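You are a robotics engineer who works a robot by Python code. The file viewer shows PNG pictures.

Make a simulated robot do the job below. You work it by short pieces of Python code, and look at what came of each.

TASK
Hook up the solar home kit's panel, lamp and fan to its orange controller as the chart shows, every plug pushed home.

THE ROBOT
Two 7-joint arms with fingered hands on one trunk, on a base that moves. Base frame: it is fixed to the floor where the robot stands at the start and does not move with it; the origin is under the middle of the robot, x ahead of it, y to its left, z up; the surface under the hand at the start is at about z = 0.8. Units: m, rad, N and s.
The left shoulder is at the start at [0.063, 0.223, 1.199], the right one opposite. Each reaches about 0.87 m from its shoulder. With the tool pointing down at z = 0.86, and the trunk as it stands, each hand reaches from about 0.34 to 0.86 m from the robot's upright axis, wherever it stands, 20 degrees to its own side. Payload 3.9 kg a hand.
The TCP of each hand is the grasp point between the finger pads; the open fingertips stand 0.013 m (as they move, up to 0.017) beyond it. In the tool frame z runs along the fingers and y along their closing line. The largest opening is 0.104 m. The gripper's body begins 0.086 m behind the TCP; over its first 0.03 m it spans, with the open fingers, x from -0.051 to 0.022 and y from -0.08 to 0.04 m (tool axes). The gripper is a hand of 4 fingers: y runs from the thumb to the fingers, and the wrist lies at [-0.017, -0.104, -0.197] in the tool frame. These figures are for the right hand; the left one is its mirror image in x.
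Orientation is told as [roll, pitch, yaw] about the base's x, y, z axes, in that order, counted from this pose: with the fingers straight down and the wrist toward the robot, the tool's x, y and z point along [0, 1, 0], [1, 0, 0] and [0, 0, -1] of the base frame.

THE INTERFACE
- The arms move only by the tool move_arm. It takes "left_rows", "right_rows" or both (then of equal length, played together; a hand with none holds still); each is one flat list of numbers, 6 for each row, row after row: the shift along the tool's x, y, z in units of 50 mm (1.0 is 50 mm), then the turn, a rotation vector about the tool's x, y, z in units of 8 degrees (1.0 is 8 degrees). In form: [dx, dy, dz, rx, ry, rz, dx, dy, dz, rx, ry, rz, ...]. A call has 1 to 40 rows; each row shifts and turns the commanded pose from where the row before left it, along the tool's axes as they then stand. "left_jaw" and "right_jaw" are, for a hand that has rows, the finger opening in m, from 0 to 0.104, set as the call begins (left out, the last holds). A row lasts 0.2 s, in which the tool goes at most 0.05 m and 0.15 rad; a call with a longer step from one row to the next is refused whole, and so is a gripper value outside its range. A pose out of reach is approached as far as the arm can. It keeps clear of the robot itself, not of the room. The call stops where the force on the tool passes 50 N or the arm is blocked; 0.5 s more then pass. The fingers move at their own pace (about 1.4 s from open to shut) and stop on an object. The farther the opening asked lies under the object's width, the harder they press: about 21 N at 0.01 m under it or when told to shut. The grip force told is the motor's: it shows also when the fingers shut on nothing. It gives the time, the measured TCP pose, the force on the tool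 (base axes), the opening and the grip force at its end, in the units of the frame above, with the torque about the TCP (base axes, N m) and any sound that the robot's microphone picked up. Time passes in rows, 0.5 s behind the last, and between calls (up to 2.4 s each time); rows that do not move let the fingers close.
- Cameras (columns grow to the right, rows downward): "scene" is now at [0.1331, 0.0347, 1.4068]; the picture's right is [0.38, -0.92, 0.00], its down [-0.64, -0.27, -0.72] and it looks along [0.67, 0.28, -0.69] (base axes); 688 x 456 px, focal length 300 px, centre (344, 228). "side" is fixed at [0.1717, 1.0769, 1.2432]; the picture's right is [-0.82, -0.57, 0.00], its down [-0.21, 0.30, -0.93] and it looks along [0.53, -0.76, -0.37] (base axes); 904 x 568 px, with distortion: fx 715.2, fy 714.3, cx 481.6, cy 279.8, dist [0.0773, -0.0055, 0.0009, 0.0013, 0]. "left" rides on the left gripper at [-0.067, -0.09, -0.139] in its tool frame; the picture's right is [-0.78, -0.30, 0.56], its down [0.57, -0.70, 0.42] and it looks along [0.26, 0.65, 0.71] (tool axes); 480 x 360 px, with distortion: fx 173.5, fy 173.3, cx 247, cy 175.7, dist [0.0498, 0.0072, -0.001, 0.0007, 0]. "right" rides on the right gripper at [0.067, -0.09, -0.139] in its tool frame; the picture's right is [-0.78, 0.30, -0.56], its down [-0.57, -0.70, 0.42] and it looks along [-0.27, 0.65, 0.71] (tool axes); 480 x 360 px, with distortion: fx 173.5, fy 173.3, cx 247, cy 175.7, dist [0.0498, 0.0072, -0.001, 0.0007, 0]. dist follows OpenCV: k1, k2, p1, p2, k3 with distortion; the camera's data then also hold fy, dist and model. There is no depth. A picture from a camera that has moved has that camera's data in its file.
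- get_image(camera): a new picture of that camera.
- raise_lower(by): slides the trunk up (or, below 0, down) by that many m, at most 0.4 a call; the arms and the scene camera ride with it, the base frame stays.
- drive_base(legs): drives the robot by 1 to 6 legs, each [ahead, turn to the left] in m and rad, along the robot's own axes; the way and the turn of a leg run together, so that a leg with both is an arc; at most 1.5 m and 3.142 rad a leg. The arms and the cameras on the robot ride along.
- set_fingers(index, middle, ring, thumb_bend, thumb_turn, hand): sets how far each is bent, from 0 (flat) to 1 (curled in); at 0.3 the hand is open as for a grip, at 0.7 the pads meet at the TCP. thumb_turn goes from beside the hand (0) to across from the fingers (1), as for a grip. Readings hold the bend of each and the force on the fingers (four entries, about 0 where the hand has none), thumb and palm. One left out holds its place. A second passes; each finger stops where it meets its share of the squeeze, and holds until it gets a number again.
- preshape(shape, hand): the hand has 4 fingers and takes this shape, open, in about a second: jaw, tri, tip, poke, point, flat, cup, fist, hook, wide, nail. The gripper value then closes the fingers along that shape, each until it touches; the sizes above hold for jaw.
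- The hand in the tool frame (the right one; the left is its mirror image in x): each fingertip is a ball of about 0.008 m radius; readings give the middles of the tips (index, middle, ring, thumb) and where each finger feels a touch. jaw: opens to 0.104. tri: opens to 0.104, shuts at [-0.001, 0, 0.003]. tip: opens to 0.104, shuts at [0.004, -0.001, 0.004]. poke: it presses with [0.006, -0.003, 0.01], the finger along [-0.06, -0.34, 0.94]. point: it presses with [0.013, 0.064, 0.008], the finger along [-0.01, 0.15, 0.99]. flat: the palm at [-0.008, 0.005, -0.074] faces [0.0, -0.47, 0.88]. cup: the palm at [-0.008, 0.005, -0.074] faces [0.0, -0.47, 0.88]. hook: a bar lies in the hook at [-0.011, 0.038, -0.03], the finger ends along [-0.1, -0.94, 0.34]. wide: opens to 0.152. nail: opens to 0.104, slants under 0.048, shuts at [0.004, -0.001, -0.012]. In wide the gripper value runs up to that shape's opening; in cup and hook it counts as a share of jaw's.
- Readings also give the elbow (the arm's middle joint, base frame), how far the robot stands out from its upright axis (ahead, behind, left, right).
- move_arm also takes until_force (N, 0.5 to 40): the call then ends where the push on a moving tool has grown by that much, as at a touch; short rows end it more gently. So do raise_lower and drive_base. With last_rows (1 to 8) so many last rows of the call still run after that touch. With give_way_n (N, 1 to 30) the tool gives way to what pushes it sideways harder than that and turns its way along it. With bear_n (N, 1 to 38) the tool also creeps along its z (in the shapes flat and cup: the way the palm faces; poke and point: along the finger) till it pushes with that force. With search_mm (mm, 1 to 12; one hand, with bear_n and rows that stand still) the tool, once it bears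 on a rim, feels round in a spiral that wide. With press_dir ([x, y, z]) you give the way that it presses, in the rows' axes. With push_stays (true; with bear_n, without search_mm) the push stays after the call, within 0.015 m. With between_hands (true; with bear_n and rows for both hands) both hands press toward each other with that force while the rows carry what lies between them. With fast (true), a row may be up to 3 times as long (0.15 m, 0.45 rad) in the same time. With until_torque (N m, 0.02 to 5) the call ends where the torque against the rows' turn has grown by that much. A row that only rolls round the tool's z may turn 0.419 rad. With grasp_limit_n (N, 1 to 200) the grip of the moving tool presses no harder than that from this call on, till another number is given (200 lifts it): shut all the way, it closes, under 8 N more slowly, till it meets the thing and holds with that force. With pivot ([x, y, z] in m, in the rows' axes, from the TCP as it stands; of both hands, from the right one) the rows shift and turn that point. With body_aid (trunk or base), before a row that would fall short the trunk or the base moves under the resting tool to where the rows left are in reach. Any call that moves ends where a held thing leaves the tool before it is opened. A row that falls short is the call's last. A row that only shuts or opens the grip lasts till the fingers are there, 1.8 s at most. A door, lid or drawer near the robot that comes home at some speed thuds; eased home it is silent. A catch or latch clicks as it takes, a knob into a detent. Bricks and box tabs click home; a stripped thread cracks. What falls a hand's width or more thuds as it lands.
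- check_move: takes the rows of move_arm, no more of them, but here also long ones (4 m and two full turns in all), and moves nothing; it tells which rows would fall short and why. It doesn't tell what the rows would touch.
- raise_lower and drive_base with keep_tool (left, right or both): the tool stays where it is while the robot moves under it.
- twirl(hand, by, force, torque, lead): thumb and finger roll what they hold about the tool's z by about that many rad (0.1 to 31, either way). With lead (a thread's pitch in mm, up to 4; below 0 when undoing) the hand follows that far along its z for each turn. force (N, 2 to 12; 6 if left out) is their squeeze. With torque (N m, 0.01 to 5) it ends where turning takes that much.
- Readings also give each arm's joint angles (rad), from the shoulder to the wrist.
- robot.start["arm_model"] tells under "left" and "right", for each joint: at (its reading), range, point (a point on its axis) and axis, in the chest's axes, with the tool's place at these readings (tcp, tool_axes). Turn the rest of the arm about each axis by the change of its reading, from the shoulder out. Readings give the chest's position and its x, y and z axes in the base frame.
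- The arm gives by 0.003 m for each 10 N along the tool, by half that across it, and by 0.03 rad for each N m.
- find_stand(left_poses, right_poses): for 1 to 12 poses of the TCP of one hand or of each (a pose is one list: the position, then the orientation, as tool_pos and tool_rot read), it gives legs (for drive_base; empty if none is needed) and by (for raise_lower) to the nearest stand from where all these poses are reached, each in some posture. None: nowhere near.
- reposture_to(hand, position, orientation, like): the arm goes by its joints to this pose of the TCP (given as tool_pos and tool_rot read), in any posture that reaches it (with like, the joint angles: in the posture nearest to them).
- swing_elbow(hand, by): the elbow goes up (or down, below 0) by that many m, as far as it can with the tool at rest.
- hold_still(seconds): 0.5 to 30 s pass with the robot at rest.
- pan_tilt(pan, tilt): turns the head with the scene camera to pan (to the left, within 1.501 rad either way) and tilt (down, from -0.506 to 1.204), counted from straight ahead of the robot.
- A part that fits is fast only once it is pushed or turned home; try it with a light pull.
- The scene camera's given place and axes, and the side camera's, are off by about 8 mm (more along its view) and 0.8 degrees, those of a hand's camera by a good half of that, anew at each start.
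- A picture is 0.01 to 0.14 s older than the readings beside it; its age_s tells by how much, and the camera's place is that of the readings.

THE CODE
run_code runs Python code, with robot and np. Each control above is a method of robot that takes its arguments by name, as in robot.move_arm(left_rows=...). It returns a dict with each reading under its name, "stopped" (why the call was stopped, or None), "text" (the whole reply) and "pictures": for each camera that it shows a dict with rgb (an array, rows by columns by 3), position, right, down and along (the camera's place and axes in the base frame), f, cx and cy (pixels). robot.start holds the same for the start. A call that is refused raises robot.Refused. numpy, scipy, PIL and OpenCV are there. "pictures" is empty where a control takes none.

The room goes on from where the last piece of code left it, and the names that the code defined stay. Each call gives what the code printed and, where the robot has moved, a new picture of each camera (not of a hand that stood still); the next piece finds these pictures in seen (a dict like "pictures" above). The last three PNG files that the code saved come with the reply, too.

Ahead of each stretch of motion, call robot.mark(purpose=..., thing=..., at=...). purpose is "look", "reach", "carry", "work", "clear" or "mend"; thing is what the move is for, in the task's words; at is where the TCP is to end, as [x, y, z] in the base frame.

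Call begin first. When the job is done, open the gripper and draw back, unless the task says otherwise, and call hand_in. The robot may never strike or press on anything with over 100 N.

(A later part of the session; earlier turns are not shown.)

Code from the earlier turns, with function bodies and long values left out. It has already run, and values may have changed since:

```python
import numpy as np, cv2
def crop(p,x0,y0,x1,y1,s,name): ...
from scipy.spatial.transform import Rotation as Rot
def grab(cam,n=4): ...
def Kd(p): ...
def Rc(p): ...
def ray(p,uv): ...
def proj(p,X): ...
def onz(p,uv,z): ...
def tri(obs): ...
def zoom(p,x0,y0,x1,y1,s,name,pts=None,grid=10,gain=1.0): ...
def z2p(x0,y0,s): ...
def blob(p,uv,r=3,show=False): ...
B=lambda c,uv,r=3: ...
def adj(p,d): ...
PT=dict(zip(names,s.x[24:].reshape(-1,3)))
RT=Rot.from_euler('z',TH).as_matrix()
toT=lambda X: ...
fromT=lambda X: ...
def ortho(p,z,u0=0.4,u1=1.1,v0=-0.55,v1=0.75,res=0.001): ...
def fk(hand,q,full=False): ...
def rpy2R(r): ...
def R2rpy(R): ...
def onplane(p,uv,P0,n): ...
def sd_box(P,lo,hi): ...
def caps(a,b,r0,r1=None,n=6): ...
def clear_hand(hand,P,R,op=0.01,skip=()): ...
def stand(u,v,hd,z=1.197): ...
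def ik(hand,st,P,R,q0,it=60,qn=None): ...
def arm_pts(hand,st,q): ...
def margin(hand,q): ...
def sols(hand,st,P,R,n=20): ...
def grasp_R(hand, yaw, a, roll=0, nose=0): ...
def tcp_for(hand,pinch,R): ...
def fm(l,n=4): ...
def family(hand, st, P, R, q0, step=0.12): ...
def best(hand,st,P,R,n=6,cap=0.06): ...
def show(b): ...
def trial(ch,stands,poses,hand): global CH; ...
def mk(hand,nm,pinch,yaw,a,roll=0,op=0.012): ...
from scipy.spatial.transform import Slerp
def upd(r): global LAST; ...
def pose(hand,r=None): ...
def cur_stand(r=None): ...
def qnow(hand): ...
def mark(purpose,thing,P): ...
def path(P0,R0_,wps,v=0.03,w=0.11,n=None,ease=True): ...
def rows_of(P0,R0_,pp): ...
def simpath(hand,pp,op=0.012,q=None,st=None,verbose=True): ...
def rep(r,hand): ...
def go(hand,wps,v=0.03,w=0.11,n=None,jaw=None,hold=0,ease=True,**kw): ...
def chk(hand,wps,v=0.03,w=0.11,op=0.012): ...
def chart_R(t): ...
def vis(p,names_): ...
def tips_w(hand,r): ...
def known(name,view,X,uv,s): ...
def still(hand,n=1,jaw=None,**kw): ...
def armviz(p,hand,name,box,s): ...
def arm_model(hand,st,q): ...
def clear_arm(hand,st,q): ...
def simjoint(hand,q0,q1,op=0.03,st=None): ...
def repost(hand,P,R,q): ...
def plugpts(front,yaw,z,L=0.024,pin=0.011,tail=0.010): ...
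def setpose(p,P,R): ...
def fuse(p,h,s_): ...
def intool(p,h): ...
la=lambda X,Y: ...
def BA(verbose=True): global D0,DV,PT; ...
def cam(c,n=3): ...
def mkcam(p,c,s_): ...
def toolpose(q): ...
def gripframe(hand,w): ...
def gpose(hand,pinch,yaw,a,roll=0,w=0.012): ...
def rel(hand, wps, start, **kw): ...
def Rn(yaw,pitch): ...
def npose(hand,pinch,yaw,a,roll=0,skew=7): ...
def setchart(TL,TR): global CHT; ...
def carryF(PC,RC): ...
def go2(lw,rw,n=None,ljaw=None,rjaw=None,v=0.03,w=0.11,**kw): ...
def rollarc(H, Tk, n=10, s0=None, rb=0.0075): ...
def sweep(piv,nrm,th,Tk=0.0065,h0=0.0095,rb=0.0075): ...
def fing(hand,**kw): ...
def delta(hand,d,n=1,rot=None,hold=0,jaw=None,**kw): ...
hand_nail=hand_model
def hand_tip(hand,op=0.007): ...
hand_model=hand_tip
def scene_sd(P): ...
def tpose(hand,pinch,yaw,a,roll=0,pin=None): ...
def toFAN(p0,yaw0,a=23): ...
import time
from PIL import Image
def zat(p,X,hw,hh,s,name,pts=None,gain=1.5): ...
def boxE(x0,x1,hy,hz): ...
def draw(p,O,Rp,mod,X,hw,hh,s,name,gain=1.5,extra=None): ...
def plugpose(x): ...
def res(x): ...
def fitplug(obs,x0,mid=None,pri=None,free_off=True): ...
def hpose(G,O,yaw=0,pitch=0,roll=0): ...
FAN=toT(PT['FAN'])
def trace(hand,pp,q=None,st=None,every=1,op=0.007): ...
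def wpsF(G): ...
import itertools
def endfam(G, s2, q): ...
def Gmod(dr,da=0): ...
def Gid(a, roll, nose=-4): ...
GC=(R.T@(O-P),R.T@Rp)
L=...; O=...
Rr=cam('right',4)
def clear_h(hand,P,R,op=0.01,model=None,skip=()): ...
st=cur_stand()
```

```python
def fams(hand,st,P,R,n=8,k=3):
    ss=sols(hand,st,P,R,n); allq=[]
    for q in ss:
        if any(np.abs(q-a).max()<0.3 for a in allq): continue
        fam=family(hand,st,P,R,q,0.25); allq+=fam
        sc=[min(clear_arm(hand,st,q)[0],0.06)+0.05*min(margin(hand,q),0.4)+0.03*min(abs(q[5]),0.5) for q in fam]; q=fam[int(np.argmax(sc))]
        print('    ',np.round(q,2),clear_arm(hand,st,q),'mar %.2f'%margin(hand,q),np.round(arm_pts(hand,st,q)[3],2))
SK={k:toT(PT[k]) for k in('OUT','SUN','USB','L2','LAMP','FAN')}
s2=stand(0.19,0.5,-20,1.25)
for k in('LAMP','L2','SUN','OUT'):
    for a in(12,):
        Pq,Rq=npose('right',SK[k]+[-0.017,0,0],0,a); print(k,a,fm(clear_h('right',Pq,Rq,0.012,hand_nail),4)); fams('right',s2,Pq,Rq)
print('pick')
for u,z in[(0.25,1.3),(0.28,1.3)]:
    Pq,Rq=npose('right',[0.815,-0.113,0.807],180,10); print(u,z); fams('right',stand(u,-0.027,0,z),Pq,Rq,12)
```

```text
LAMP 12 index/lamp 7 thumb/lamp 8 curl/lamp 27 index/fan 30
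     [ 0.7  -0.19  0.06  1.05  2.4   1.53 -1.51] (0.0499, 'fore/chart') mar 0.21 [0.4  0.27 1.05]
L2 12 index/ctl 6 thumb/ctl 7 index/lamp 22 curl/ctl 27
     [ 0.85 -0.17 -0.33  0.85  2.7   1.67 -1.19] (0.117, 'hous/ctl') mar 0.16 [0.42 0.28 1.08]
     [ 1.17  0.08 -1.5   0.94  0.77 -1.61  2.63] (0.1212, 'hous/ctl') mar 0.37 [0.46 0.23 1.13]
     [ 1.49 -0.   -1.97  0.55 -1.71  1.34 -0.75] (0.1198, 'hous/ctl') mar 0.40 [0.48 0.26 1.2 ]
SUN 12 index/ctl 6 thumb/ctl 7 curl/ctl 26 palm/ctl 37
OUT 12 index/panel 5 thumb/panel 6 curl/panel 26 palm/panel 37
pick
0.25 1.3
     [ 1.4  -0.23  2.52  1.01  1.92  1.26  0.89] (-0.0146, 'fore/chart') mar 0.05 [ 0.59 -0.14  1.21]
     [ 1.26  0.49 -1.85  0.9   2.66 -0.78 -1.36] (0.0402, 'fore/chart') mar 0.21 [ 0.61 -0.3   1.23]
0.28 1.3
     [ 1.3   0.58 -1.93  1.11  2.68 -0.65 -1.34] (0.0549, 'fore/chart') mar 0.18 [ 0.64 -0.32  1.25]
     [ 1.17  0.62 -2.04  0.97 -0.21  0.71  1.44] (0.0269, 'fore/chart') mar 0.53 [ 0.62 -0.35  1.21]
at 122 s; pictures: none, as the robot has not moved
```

```python
Ph,Rh=npose('right',[0.80,-0.105,0.89],180,5)
print('cam',Ph+Rh@[0.067,-0.09,-0.139],fm(clear_h('right',Ph,Rh,0.02,hand_nail),4)); fams('right',st,Ph,Rh,14)
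for u,z in[(0.26,1.24),(0.27,1.3),(0.29,1.26)]:
    Pq,Rq=npose('right',[0.815,-0.113,0.807],180,10)
    for q0 in([1.54,0.43,-2.42,1.12,-2.68,-0.52,-1.99],[1.3,0.58,-1.93,1.11,2.68,-0.65,-1.34]):
        q,ok=ik('right',stand(u,-0.027,0,z),Pq,Rq,q0); print(u,z,ok,np.round(q,2),clear_arm('right',stand(u,-0.027,0,z),q))
for q0 in([1.54,0.43,-2.42,1.12,-2.68,-0.52,-1.99],[1.3,0.58,-1.93,1.11,2.68,-0.65,-1.34]):
    q1,ok=ik('right',st,Ph,Rh,q0); print(ok,np.round(q1,2),simjoint('right',qnow('right'),q1))
    for t in np.linspace(0,1,7):
        q=qnow('right')*(1-t)+q1*t; p,r_=fk('right',q); print('   ',np.round(st[1]@p+st[0],2),np.round((st[1]@r_)[:,2],2),np.round(arm_pts('right',st,q)[3],2))
```

```text
cam [ 0.7376 -0.1836  1.0275] cam/chart 25 index/fan 67 curl/fan 78 palm/fan 85
     [ 1.31  0.59 -2.06  0.85 -0.17  0.81  1.47] (0.0195, 'fore/chart') mar 0.51 [ 0.55 -0.33  1.25]
     [ 1.61  0.33 -2.46  0.8  -2.8  -0.85 -1.66] (0.056, 'fore/chart') mar 0.07 [ 0.57 -0.24  1.31]
     [ 1.34  0.6  -1.73  1.03  2.47 -0.78 -1.21] (0.0595, 'fore/chart') mar 0.40 [ 0.55 -0.32  1.27]
     [ 1.55 -0.26  2.46  1.1   1.97  1.33  0.91] (0.0044, 'fore/chart') mar 0.10 [ 0.53 -0.12  1.26]
0.26 1.24 True [ 1.65  0.38 -2.51  1.01 -2.71 -0.79 -1.72] (0.0535, 'elbow/chart')
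0.26 1.24 True [ 1.43  0.65 -1.94  1.2   2.7  -0.69 -1.27] (0.0437, 'fore/chart')
0.27 1.3 True [ 1.48  0.31 -2.49  0.85 -2.74 -0.79 -1.74] (0.0569, 'elbow/chart')
0.27 1.3 True [ 1.29  0.56 -1.91  1.05  2.68 -0.69 -1.35] (0.0503, 'fore/chart')
0.29 1.26 True [ 1.64  0.4  -2.5   1.12 -2.69 -0.7  -1.78] (0.0717, 'elbow/chart')
0.29 1.26 True [ 1.42  0.68 -1.98  1.31  2.7  -0.6  -1.28] (0.0516, 'elbow/wall')
True [ 1.61  0.32 -2.49  0.79 -2.75 -0.85 -1.67] ((0.0559, 'fore/chart', np.float64(1.0)), (0.007067283340447712, 'index', 'wall', np.float64(0.5)))
    [ 0.83 -0.08  1.62] [ 0.7  -0.08 -0.71] [ 0.41 -0.32  1.58]
    [ 0.93 -0.07  1.54] [ 0.76 -0.07 -0.64] [ 0.46 -0.3   1.56]
    [ 1.   -0.06  1.43] [ 0.77 -0.02 -0.63] [ 0.5  -0.29  1.52]
    [ 1.02 -0.05  1.3 ] [ 0.71  0.07 -0.7 ] [ 0.53 -0.27  1.47]
    [ 0.99 -0.04  1.15] [ 0.55  0.13 -0.82] [ 0.55 -0.26  1.42]
    [ 0.91 -0.06  1.  ] [ 0.27  0.12 -0.96] [ 0.57 -0.25  1.37]
    [ 0.8  -0.1   0.88] [-0.09 -0.   -1.  ] [ 0.57 -0.24  1.31]
True [ 1.42  0.56 -1.88  0.99  2.67 -0.77 -1.3 ] ((0.0614, 'fore/chart', np.float64(1.0)), (-0.04633549097454125, 'index', 'wall', np.float64(0.7)))
    [ 0.83 -0.08  1.62] [ 0.7  -0.08 -0.71] [ 0.41 -0.32  1.58]
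    [0.81 0.06 1.53] [ 0.22  0.64 -0.73] [ 0.46 -0.32  1.55]
    [0.84 0.12 1.55] [ 0.02  1.   -0.07] [ 0.5  -0.31  1.51]
    [0.97 0.04 1.53] [0.46 0.74 0.5 ] [ 0.53 -0.31  1.46]
    [ 1.08 -0.09  1.34] [0.97 0.12 0.22] [ 0.55 -0.31  1.41]
    [ 1.01 -0.16  1.06] [ 0.76 -0.24 -0.61] [ 0.56 -0.31  1.35]
    [ 0.8  -0.1   0.88] [-0.09 -0.   -1.  ] [ 0.56 -0.31  1.29]
at 122 s; pictures: none, as the robot has not moved
```

```python
P0r,R0r=pose('right')
Rm_=Slerp([0,1],Rot.from_matrix([R0r,Rh]))([0.55]).as_matrix()[0]
hand_model=hand_nail
wr=[(np.array([0.80,-0.10,1.30]),Rm_),(np.array([0.82,-0.105,1.05]),Rh),(Ph,Rh)]
pp=path(P0r,R0r,wr,v=0.04); trace('right',pp,every=2,op=0.02)
hand_model=hand_tip
print(robot.check_move(right_rows=rows_of(P0r,R0r,pp))['text'])
```

```text
0 True [ 2.55  0.98 -1.77  1.3  -1.82  1.07 -2.12] (0.0693, 'elbow/wall') index/wall 193 curl/wall 224 thumb/wall 229 [ 0.41 -0.33  1.58]
2 True [ 2.48  1.11 -1.76  1.47 -1.75  0.94 -2.22] (0.0312, 'elbow/wall') index/wall 198 palm/chart 222 thumb/chart 223 [ 0.41 -0.37  1.56]
4 True [ 2.37  1.23 -1.76  1.61 -1.65  0.79 -2.4 ] (-0.0034, 'elbow/wall') palm/chart 196 index/wall 203 thumb/chart 205 [ 0.41 -0.41  1.53]
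6 True [ 2.23  1.31 -1.76  1.68 -1.49  0.66 -2.68] (-0.0281, 'elbow/wall') palm/chart 172 wrist/chart 178 thumb/chart 189 [ 0.42 -0.43  1.5 ]
8 False [ 1.54  1.29 -1.07  1.7  -1.57  0.84 -2.97] (-0.0433, 'elbow/wall') wrist/chart 138 palm/chart 157 thumb/chart 176 [ 0.46 -0.46  1.4 ]
9 False [ 1.54  1.3  -1.14  1.75 -1.57  0.79 -2.97] (-0.0471, 'elbow/wall') wrist/chart 126 palm/chart 154 cam/chart 158 [ 0.46 -0.46  1.4 ]
10 False [ 1.71  1.35 -1.44  1.78 -1.48  0.64 -2.97] (-0.0554, 'elbow/wall') wrist/chart 122 cam/chart 143 palm/chart 155 [ 0.44 -0.46  1.42]
11 False [ 1.66  1.34 -1.46  1.78 -1.52  0.61 -2.97] (-0.0568, 'elbow/wall') wrist/chart 126 cam/chart 127 palm/chart 157 [ 0.45 -0.46  1.41]
12 False [ 1.76  1.31 -1.65  1.79 -1.53  0.52 -2.97] (-0.0501, 'elbow/wall') cam/chart 119 wrist/chart 139 palm/chart 160 [ 0.45 -0.45  1.43]
13 False [ 1.98  1.25 -1.98  1.79 -1.53  0.36 -2.97] (-0.0378, 'elbow/wall') cam/chart 98 thumb/chart 145 wrist/chart 152 [ 0.46 -0.43  1.46]
14 False [ 2.19  1.16 -2.31  1.77 -1.53  0.18 -2.97] (-0.019, 'elbow/wall') cam/chart 97 thumb/chart 126 index/chart 139 [ 0.45 -0.41  1.49]
16 True [ 2.04  0.56 -2.46  1.15 -2.83 -0.88 -1.47] (0.1093, 'fore/chart') thumb/chart 108 index/chart 115 cam/chart 116 [ 0.54 -0.26  1.45]
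18 True [ 1.87  0.47 -2.46  1.01 -2.83 -0.9  -1.55] (0.0935, 'fore/chart') cam/chart 83 index/fan 97 thumb/chart 106 [ 0.56 -0.25  1.4 ]
20 True [ 1.71  0.4  -2.44  0.91 -2.83 -0.85 -1.61] (0.0682, 'fore/chart') cam/chart 31 index/fan 68 curl/fan 91 [ 0.57 -0.25  1.35]
22 True [ 1.6   0.34 -2.43  0.81 -2.83 -0.84 -1.64] (0.0562, 'fore/chart') cam/chart 25 index/fan 67 curl/fan 78 [ 0.57 -0.24  1.31]
right hand would fall short: row 10, 11, 12, 13, 14, 15, 16, 17, 18 (row 10: joint 7 at its end (1 is at the shoulder); short by 0.032 m and 0.105 rad; another posture of the arm reaches the last pose; with body_aid the robot looks for a place from which the rows are in reach)
right fingertips at the last pose, as now bent (base frame): [[0.792, 0.135, 0.895], [0.815, 0.133, 0.936], [0.834, 0.135, 0.943], [0.801, 0.126, 0.896]]
at 122 s; pictures: scene, side
```

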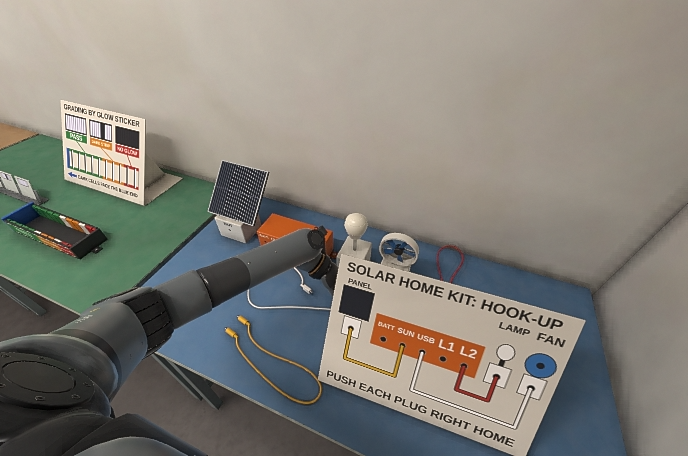

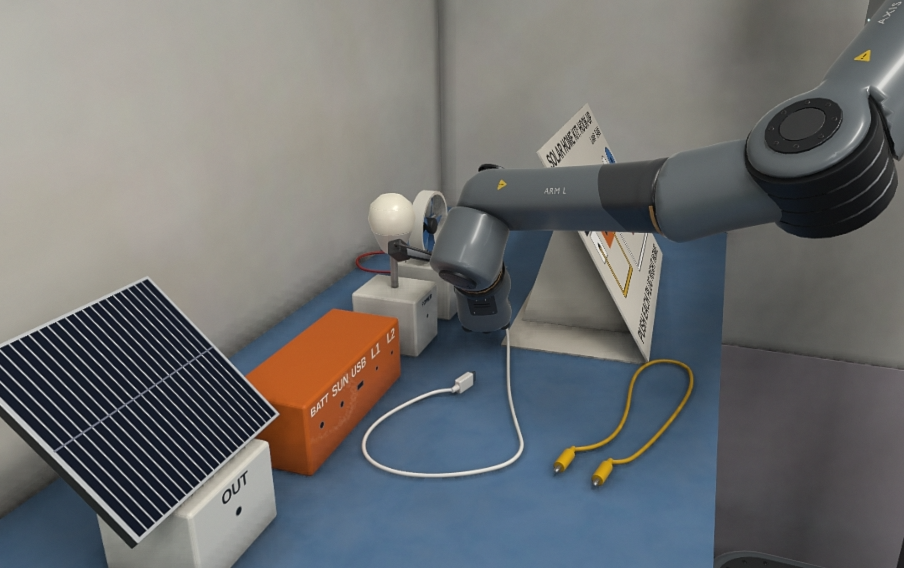

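```python
hand_model=hand_nail
for z,u,a in[(1.15,0.81,5),(1.25,0.80,5),(1.2,0.78,0),(1.3,0.78,0),(1.3,0.78,-10),(1.2,0.78,-10)]:
    Pm,Rm=npose('right',[u,-0.105,z],180,a)
    q1,ok=ik('right',st,Pm,Rm,[2.04,0.56,-2.46,1.15,-2.6,-0.8,-1.7]); print(z,u,a,ok,np.round(q1,2),simjoint('right',qnow('right'),q1))
    simpath('right',path(Pm,Rm,[(np.array([0.815,-0.105,1.02]),Rh),(Ph,Rh)]),0.02,q=q1)
hand_model=hand_tip
```

```text
1.15 0.81 5 True [ 2.17  0.54 -2.53  1.11 -2.79 -1.05 -1.43] ((0.0791, 'elbow/wall', np.float64(0.0)), (0.08349179151973642, 'index', 'wall', np.float64(0.45)))
right rows 11 fail 0 arm (0.0561, 'fore/chart', 10) hand (0.02140891907161596, 'cam', 'chart', 9) margin 0.04 q [ 1.6   0.34 -2.44  0.8  -2.82 -0.84 -1.65] elbow [ 0.569 -0.241  1.309]
1.25 0.8 5 True [ 2.33  0.61 -2.53  1.12 -2.83 -1.19 -1.31] ((0.0791, 'elbow/wall', np.float64(0.0)), (0.10916683921683047, 'index', 'wall', np.float64(0.4)))
right rows 15 fail 0 arm (0.0562, 'fore/chart', 14) hand (0.021445381738438282, 'cam', 'chart', 13) margin 0.03 q [ 1.6   0.34 -2.43  0.81 -2.83 -0.84 -1.64] elbow [ 0.569 -0.242  1.309]
1.2 0.78 0 True [ 2.37  0.67 -2.53  1.37 -2.83 -0.94 -1.43] ((0.0791, 'elbow/wall', np.float64(0.0)), (0.11387082375082906, 'cam', 'chart', np.float64(1.0)))
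right rows 13 fail 0 arm (0.0562, 'fore/chart', 12) hand (0.02142001035193381, 'cam', 'chart', 11) margin 0.03 q [ 1.6   0.34 -2.43  0.81 -2.83 -0.84 -1.64] elbow [ 0.569 -0.242  1.309]
1.3 0.78 0 False [ 2.48  0.68 -2.54  1.23 -2.83 -1.15 -1.31] ((0.0791, 'elbow/wall', np.float64(0.0)), (0.13064237282196978, 'index', 'wall', np.float64(0.4)))
right rows 16 fail 3 arm (0.0562, 'fore/chart', 15) hand (0.021385468412223906, 'cam', 'chart', 14) margin 0.03 q [ 1.6   0.34 -2.43  0.81 -2.83 -0.84 -1.64] elbow [ 0.569 -0.242  1.309]
1.3 0.78 -10 False [ 2.55  0.74 -2.54  1.39 -2.83 -0.94 -1.43] ((0.0791, 'elbow/wall', np.float64(0.0)), (0.138397083311393, 'index', 'wall', np.float64(0.4)))
right rows 16 fail 4 arm (0.0562, 'fore/chart', 15) hand (0.021384320419483648, 'cam', 'chart', 14) margin 0.03 q [ 1.6   0.34 -2.43  0.81 -2.83 -0.84 -1.64] elbow [ 0.569 -0.242  1.309]
1.2 0.78 -10 False [ 2.45  0.73 -2.54  1.54 -2.83 -0.72 -1.54] ((0.0791, 'elbow/wall', np.float64(0.0)), (0.11243360443602936, 'cam', 'chart', np.float64(0.9)))
right rows 13 fail 0 arm (0.0562, 'fore/chart', 12) hand (0.021418530388527347, 'cam', 'chart', 11) margin 0.03 q [ 1.6   0.34 -2.43  0.81 -2.83 -0.84 -1.64] elbow [ 0.569 -0.242  1.309]
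at 122 s; pictures: none, as the robot has not moved
```

```python
t0=time.time()
def allfams(hand,st,P,R,n=8):
    ss=sols(hand,st,P,R,n); allq=[]; out=[]
    for q in ss:
        if any(np.abs(q-a).max()<0.35 for a in allq): continue
        fam=family(hand,st,P,R,q,0.3); allq+=fam
        sc=[min(clear_arm(hand,st,q)[0],0.05)+0.05*min(margin(hand,q),0.4)+0.03*min(abs(q[5]),0.5) for q in fam]; i=int(np.argmax(sc)); out.append((sc[i],fam[i]))
    return sorted(out,key=lambda e:-e[0])
Pq,Rq=npose('right',[0.815,-0.113,0.807],180,10)
RES=[]
for u,v,hd,z in itertools.product([0.27],[-0.03,0.08,0.18],[-25,0,25,50],[1.3,1.4]):
    s2=stand(u,v,hd,z)
    for sc,q in allfams('right',s2,Pq,Rq): RES.append((round(sc,3),u,v,hd,z,np.round(q,2),clear_arm('right',s2,q)))
for e in sorted(RES,key=lambda e:-e[0])[:25]: print(*e)
print(time.time()-t0)
```

```text
0.085 0.27 -0.03 25 1.4 [ 0.54  0.96 -1.18  1.18  2.14 -0.64 -1.27] (0.0507, 'fore/chart')
0.085 0.27 -0.03 50 1.3 [-0.54  1.46 -0.26  1.7   2.34 -0.54 -1.28] (0.06, 'elbow/wall')
0.085 0.27 -0.03 50 1.4 [ 0.72  1.24 -2.12  1.06 -2.44 -0.73 -2.31] (0.0762, 'upper/chart')
0.085 0.27 -0.03 50 1.4 [-0.21  1.21 -0.58  1.34  2.34 -0.59 -1.46] (0.0739, 'fore/chart')
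0.085 0.27 0.08 25 1.3 [ 0.54  1.4  -1.22  1.47  2.41 -0.72 -1.41] (0.0517, 'fore/chart')
0.085 0.27 0.08 25 1.4 [ 0.48  1.06 -1.17  1.03  2.4  -0.79 -1.6 ] (0.0582, 'elbow/chart')
0.084 0.27 0.08 50 1.4 [ 0.53  1.21 -2.19  0.82 -2.33 -1.   -2.38] (0.0643, 'upper/chart')
0.083 0.27 -0.03 50 1.4 [ 0.66  1.31 -2.21  1.38  1.06  0.67  0.34] (0.0497, 'fore/chart')
0.083 0.27 0.08 50 1.3 [-0.78  1.34 -0.    1.5   2.43 -0.78 -1.55] (0.0577, 'fore/chart')
0.083 0.27 0.08 50 1.4 [-0.37  1.15 -0.37  1.11  2.42 -0.83 -1.73] (0.0483, 'elbow/chart')
0.08 0.27 -0.03 25 1.3 [ 1.01  1.25 -1.73  1.53  2.56 -0.49 -1.3 ] (0.05, 'elbow/wall')
0.08 0.27 -0.03 50 1.3 [ 0.76  1.68 -2.15  1.72  0.76  0.54  0.48] (0.0453, 'fore/chart')
0.08 0.27 0.08 50 1.4 [ 0.41  1.32 -2.14  1.16  0.96  0.89  0.39] (0.0448, 'fore/chart')
0.078 0.27 0.08 50 1.3 [ 0.85  1.59 -2.3   1.28 -2.54 -0.88 -2.36] (0.0649, 'upper/chart')
0.077 0.27 -0.03 25 1.3 [ 1.04  1.24 -2.08  1.44  0.11  0.49  1.12] (0.0421, 'fore/chart')
0.077 0.27 0.08 50 1.3 [ 0.42  1.71 -1.99  1.54  0.7   0.78  0.47] (0.042, 'fore/chart')
0.076 0.27 0.18 50 1.3 [ 0.25  1.62 -2.04  1.26  0.77  1.06  0.42] (0.0409, 'fore/chart')
0.075 0.27 0.08 25 1.4 [ 0.98  0.85 -2.37  0.74 -2.61 -0.89 -2.13] (0.0549, 'elbow/chart')
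0.074 0.27 -0.03 0 1.3 [ 1.24  0.58 -1.8   1.08  2.52 -0.7  -1.26] (0.0423, 'fore/chart')
0.074 0.27 -0.03 50 1.3 [ 1.12  1.55 -2.38  1.46 -2.56 -0.65 -2.25] (0.0737, 'upper/chart')
0.073 0.27 0.18 50 1.4 [-0.29  1.05 -0.29  0.66  2.41 -1.14 -1.97] (0.0381, 'elbow/chart')
0.071 0.27 0.18 25 1.3 [ 1.17  1.21 -2.45  1.02 -2.75 -0.98 -2.17] (0.0515, 'elbow/chart')
0.07 0.27 0.08 25 1.3 [ 1.33  1.14 -2.47  1.23 -2.74 -0.76 -2.09] (0.0629, 'elbow/chart')
0.067 0.27 0.18 25 1.3 [ 0.36  1.41 -1.04  1.25  2.5  -0.93 -1.64] (0.034, 'elbow/chart')
0.067 0.27 0.18 50 1.4 [ 0.11  1.18 -2.05  0.72  0.93  1.17  0.49] (0.0321, 'fore/chart')
16.238147020339966
at 122 s; pictures: none, as the robot has not moved
```

```python
hand_model=hand_nail
for hd,z in[(50,1.3),(50,1.38),(70,1.34)]:
    s2=stand(0.187,-0.027,hd,z)
    for sc,q in allfams('right',s2,Pq,Rq): print(hd,z,round(sc,3),np.round(q,2),clear_arm('right',s2,q))
for pos,yaw,roll in[([0.82,-0.10,0.98],90,0),([0.83,-0.06,1.0],90,0),([0.81,-0.07,0.99],110,0),([0.80,-0.08,0.98],90,15)]:
    Pk,Rk=np.array(pos),grasp_R('right',yaw,0,roll); c=Pk+Rk@[0.067,-0.09,-0.139]; d=FAN-c; dt=Rk.T@d/np.linalg.norm(d)
    print(pos,yaw,'cam',c,'dist %.3f'%np.linalg.norm(d),'px',247+173*(dt@[-0.78,0.3,-0.56])/(dt@[-0.27,0.65,0.71]),176+173*(dt@[-0.57,-0.7,0.42])/(dt@[-0.27,0.65,0.71]),fm(clear_hand('right',Pk,Rk,0.02),3))
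    simpath('right',path(P0r,R0r,[(Pk,Rk)],v=0.04),0.02)
    for sc,q in allfams('right',st,Pk,Rk): print('    ',round(sc,3),np.round(q,2),clear_arm('right',st,q),simjoint('right',qnow('right'),q))
hand_model=hand_tip
```

```text
50 1.3 0.081 [-0.08  1.46 -0.63  1.33  2.54 -0.74 -1.43] (0.052, 'fore/chart')
50 1.3 0.061 [ 0.68  1.54 -2.03  1.33  0.54  0.73  0.81] (0.026, 'fore/chart')
50 1.3 0.014 [1.04 0.48 2.54 1.38 2.18 1.62 0.59] (-0.0028, 'fore/chart')
50 1.38 0.085 [ 0.06  1.18 -0.7   0.99  2.44 -0.81 -1.54] (0.0534, 'fore/chart')
50 1.38 0.081 [ 0.76  1.11 -2.25  0.69 -2.45 -0.95 -2.09] (0.0516, 'elbow/chart')
50 1.38 0.005 [0.77 0.46 2.54 1.   2.35 1.5  0.71] (-0.0111, 'fore/chart')
70 1.34 0.085 [ 0.14  1.46 -1.7   0.87 -2.43 -1.02 -2.2 ] (0.0502, 'elbow/chart')
70 1.34 0.076 [-0.72  1.07  0.13  1.14  2.33 -0.9  -1.53] (0.0411, 'fore/chart')
70 1.34 0.071 [ 0.3   1.47 -2.18  1.21  1.17  1.04  0.48] (0.0361, 'fore/chart')
[0.82, -0.1, 0.98] 90 cam [ 0.73  -0.033  1.119] dist 0.301 px 83.17477275595738 178.456094875804 wrist/chart 49 cam/chart 57 palm/chart 71
right rows 19 fail 0 arm (0.034, 'elbow/wall', 8) hand (0.04909887335295258, 'wrist', 'chart', 18) margin 0.41 q [ 1.76  0.73 -2.04  1.45 -1.92  0.68 -1.74] elbow [ 0.55  -0.325  1.392]
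     0.084 [ 1.73  0.75 -2.    1.45 -1.94  0.7  -1.76] (0.0485, 'hous/chart') ((0.0485, 'hous/chart', np.float64(1.0)), (0.04902889944260875, 'wrist', 'chart', np.float64(1.0)))
     0.054 [ 0.48  0.14 -0.48  1.61 -0.01 -1.41  0.63] (0.0185, 'fore/chart') ((0.0185, 'fore/chart', np.float64(1.0)), (0.04907248255102247, 'wrist', 'chart', np.float64(1.0)))
[0.83, -0.06, 1.0] 90 cam [0.74  0.007 1.139] dist 0.307 px 108.38561736355314 206.16361790693514 wrist/chart 72 index/fan 78 cam/chart 80
right rows 18 fail 0 arm (0.0495, 'elbow/wall', 6) hand (0.07235845016976553, 'wrist', 'chart', 17) margin 0.41 q [ 1.78  0.65 -1.99  1.37 -1.84  0.73 -1.79] elbow [ 0.556 -0.3    1.393]
     0.06 [ 0.55 -0.02 -0.43  1.5  -0.12 -1.44  0.59] (0.0257, 'fore/chart') ((0.0257, 'fore/chart', np.float64(1.0)), (0.07233706710947496, 'wrist', 'chart', np.float64(1.0)))
[0.81, -0.07, 0.99] 110 cam [ 0.7025 -0.0378  1.129 ] dist 0.320 px 141.66271785481013 169.12122839982024 cam/chart 53 wrist/chart 57 thumb/chart 70
right rows 18 fail 0 arm (0.0229, 'elbow/wall', 8) hand (0.052858239726562076, 'cam', 'chart', 17) margin 0.41 q [ 1.74  0.77 -2.02  1.45 -1.76  0.49 -2.2 ] elbow [ 0.546 -0.336  1.391]
     0.065 [ 0.46  0.03 -0.38  1.64  0.1  -1.39  0.21] (0.03, 'fore/chart') ((0.03, 'fore/chart', np.float64(1.0)), (0.05288792192682143, 'cam', 'chart', np.float64(1.0)))
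[0.8, -0.08, 0.98] 90 cam [ 0.749  -0.013   1.1376] dist 0.308 px 130.65238661108503 157.9863434262186 wrist/chart 73 thumb/chart 75 index/fan 83
right rows 19 fail 0 arm (0.0405, 'elbow/wall', 8) hand (0.06427396027023007, 'thumb', 'chart', 16) margin 0.41 q [ 1.68  0.69 -1.95  1.28 -1.5   0.81 -2.18] elbow [ 0.556 -0.319  1.37 ]
     0.085 [ 1.2   0.71 -1.21  1.3  -2.04  1.2  -2.26] (0.0547, 'elbow/wall') ((0.0547, 'elbow/wall', np.float64(1.0)), (0.07223443689889462, 'thumb', 'chart', np.float64(1.0)))
     0.067 [ 1.16  0.73 -1.32  1.64  0.96 -1.24  1.24] (0.0315, 'fore/chart') ((0.0315, 'fore/chart', np.float64(1.0)), (0.07220432922331223, 'thumb', 'chart', np.float64(1.0)))
at 122 s; pictures: none, as the robot has not moved
```

```python
hand_model=hand_nail
Pk,Rk=np.array([0.82,-0.06,0.99]),grasp_R('right',97,0,0)
wr=[(np.array([0.85,-0.055,1.30]),Slerp([0,1],Rot.from_matrix([R0r,Rk]))([0.5]).as_matrix()[0]),(Pk,Rk)]
chk('right',wr,v=0.04,op=0.02)
hand_model=hand_tip
```

```text
right rows 18 fail 0 arm (0.0558, 'hous/chart', 17) hand (0.05960805756008441, 'wrist', 'chart', 17) margin 0.41 q [ 1.76  0.68 -2.01  1.41 -1.86  0.64 -1.88] elbow [ 0.554 -0.309  1.391]
every row is in reach
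right fingertips at the last pose, as now bent (base frame): [[0.803, 0.186, 1.002], [0.805, 0.167, 1.045], [0.81, 0.149, 1.053], [0.796, 0.176, 1.004]]
at 122 s; pictures: scene, side
```

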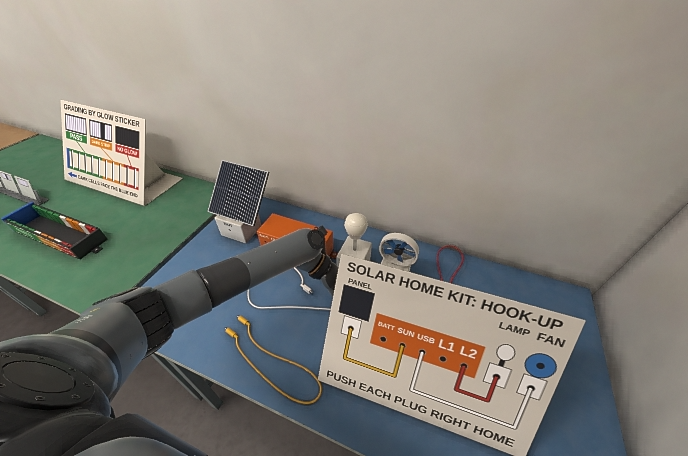

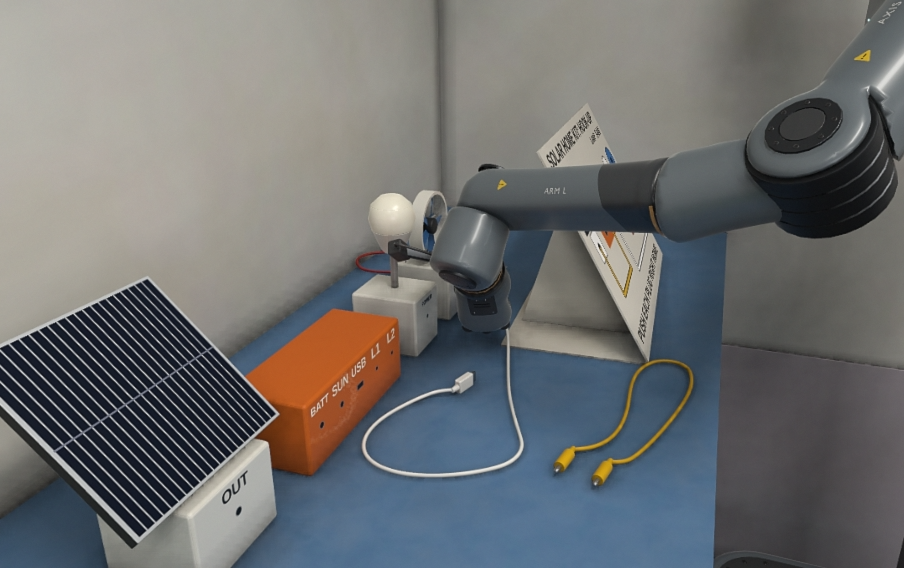

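```python
mark('reach','red lead',Pk)
r=go('right',wr,v=0.04,jaw=0.02)
print(r['left_finger forces'],r['left_bend'])
if r['stopped'] is None:
    mark('carry','white lead, small plug',hpose(GC,FAN+[-0.011,0,0],0,0,-90)[0])
    r=fing('left',thumb_bend=0.705)
L=cam('left',6); Rr=cam('right',8)
P,R=pose('left'); O=P+R@GC[0]; Rp=R@GC[1]
zl=zat(L,O,25,20,20,'l.png',gain=1.2); zr=zat(Rr,O+[0.01,-0.015,0],30,25,16,'r.png',pts=[FAN,O],gain=1.2)
Image.fromarray(Rr['rgb'].astype(np.uint8)).resize((1200,900),Image.LANCZOS).save('r2.png')
```

```text
t 126.7 stopped None right P [ 0.8208 -0.0601  0.9891] F [-0.8 -0.7 -0.5] M [ 0.04 -0.02 -0.01] open 0.0198 grip 0.1 q [1.751, 0.684, -1.99, 1.401, -1.868, 0.651, -1.89] elbow [ 0.553 -0.314  1.388] ff [0.1, 0.1, 0.0, 0.0, 0.0, 0.0]
   ['left_touch: [[-0.0074, 0.0041, 0.0029], -, -, [-0.0069, -0.0041, 0.0026]]', "right joints allow a turn about the tool's z of: [1.745, -0.349]"]
[5.0, 0.1, 0.0, 0.0, 4.9, 0.1] [0.7, 0.93, 0.95, 0.67, 0.98]
tips [-0.0081, 0.01, 0.0026] [-0.0065, -0.0109, 0.0041] bend [0.7, 0.93, 0.95, 0.7, 0.97] open 0.0046 ff [6.0, 0.0, 0.0, 0.1, 6.0, 0.0] touch [[-0.0067, 0.0032, 0.0037], None, None, [-0.0072, -0.0045, 0.0032]] grip 6.1 None
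l.png z2p (245, 182, 20)
r.png z2p (65, 164, 16)
at 128 s; pictures: scene, right, side, l.png, r.png, r2.png
```

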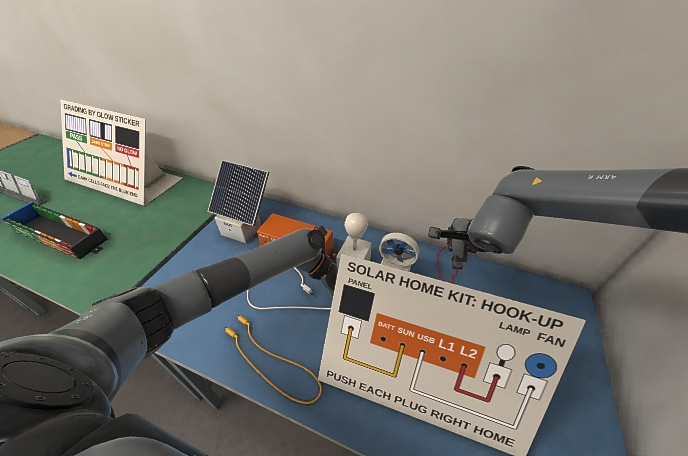

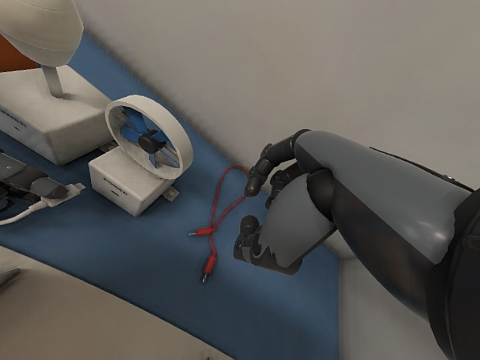

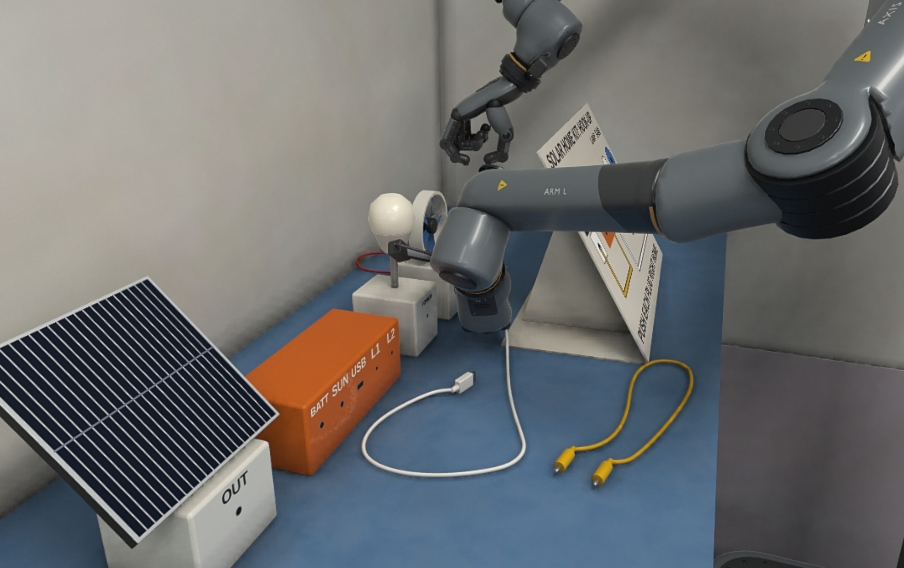

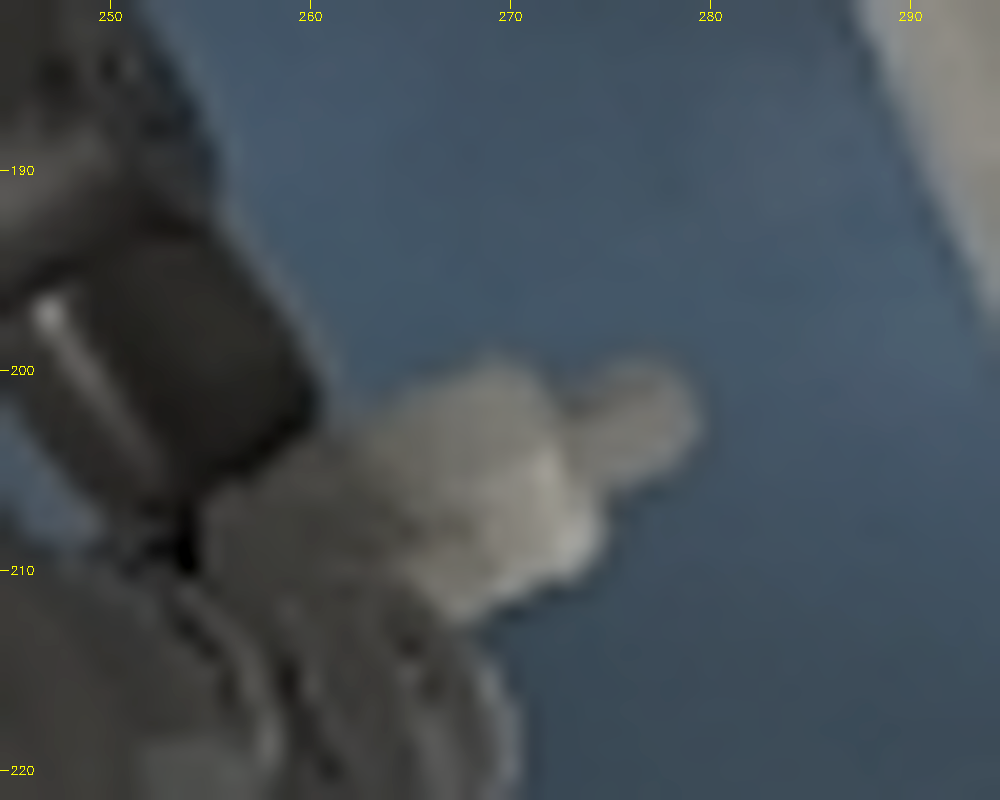

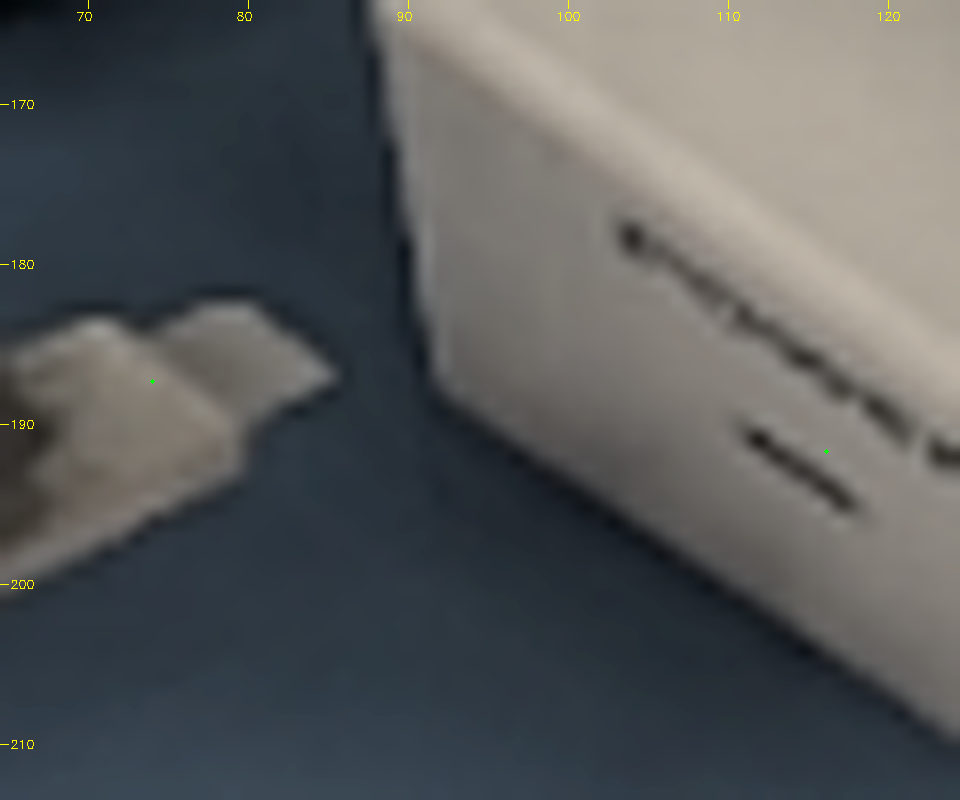

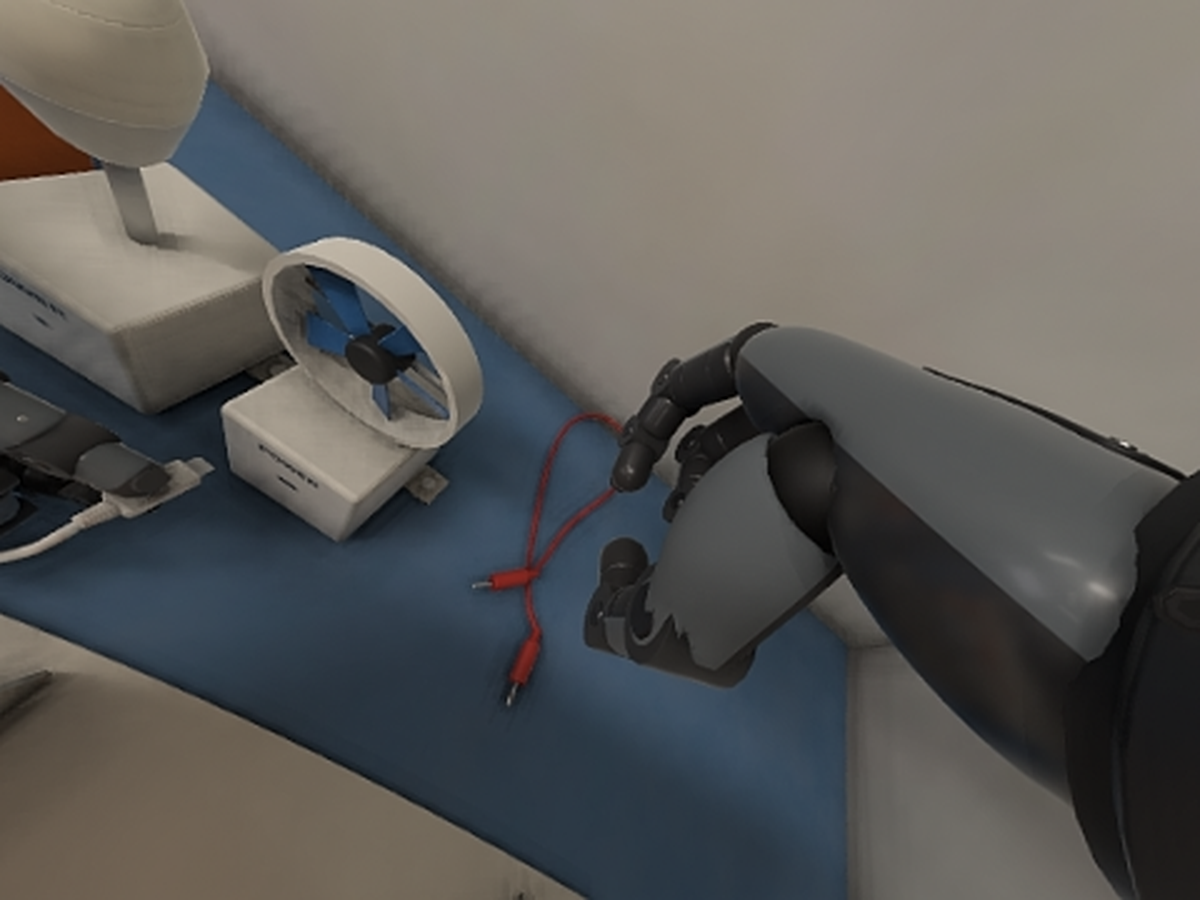

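```python
def overlay(p,edges,x0,y0,x1,y1,s,name,gain=1.3,pts=None):
    im=zoom(p,x0,y0,x1,y1,s,None,gain=gain,grid=20)
    for a_,b_ in edges:
        e=(proj(p,fromT(np.linspace(a_,b_,12)))-[x0,y0]+0.5)*s
        cv2.polylines(im,[np.round(e).astype(np.int32)],False,(255,0,0),1,cv2.LINE_AA)
    if pts is not None:
        for e in (np.atleast_2d(proj(p,fromT(np.array(pts))))-[x0,y0]+0.5)*s: cv2.circle(im,(int(e[0]),int(e[1])),2,(0,255,0),-1)
    Image.fromarray(im).save(name); print(name,(x0,y0,s)); return z2p(x0,y0,s)
def dbox(vc,w=0.072,u0=0.8088,d=0.072,z1=0.881):
    C=np.array([[u,v,z] for u in(u0,u0+d) for v in(vc-w/2,vc+w/2) for z in(0.801,z1)])
    return [(C[i],C[j]) for i in range(8) for j in range(i+1,8) if (np.abs(C[i]-C[j])>1e-9).sum()==1]
E=dbox(0.0662)+dbox(0.1865)
zl=overlay(L,E,210,0,440,250,4,'l.png',pts=[FAN,SK['LAMP']]); zr=overlay(Rr,E,0,60,190,230,6,'r.png',pts=[FAN,SK['LAMP']])
```

```text
l.png (210, 0, 4)
r.png (0, 60, 6)
at 128 s; pictures: l.png, r.png
```

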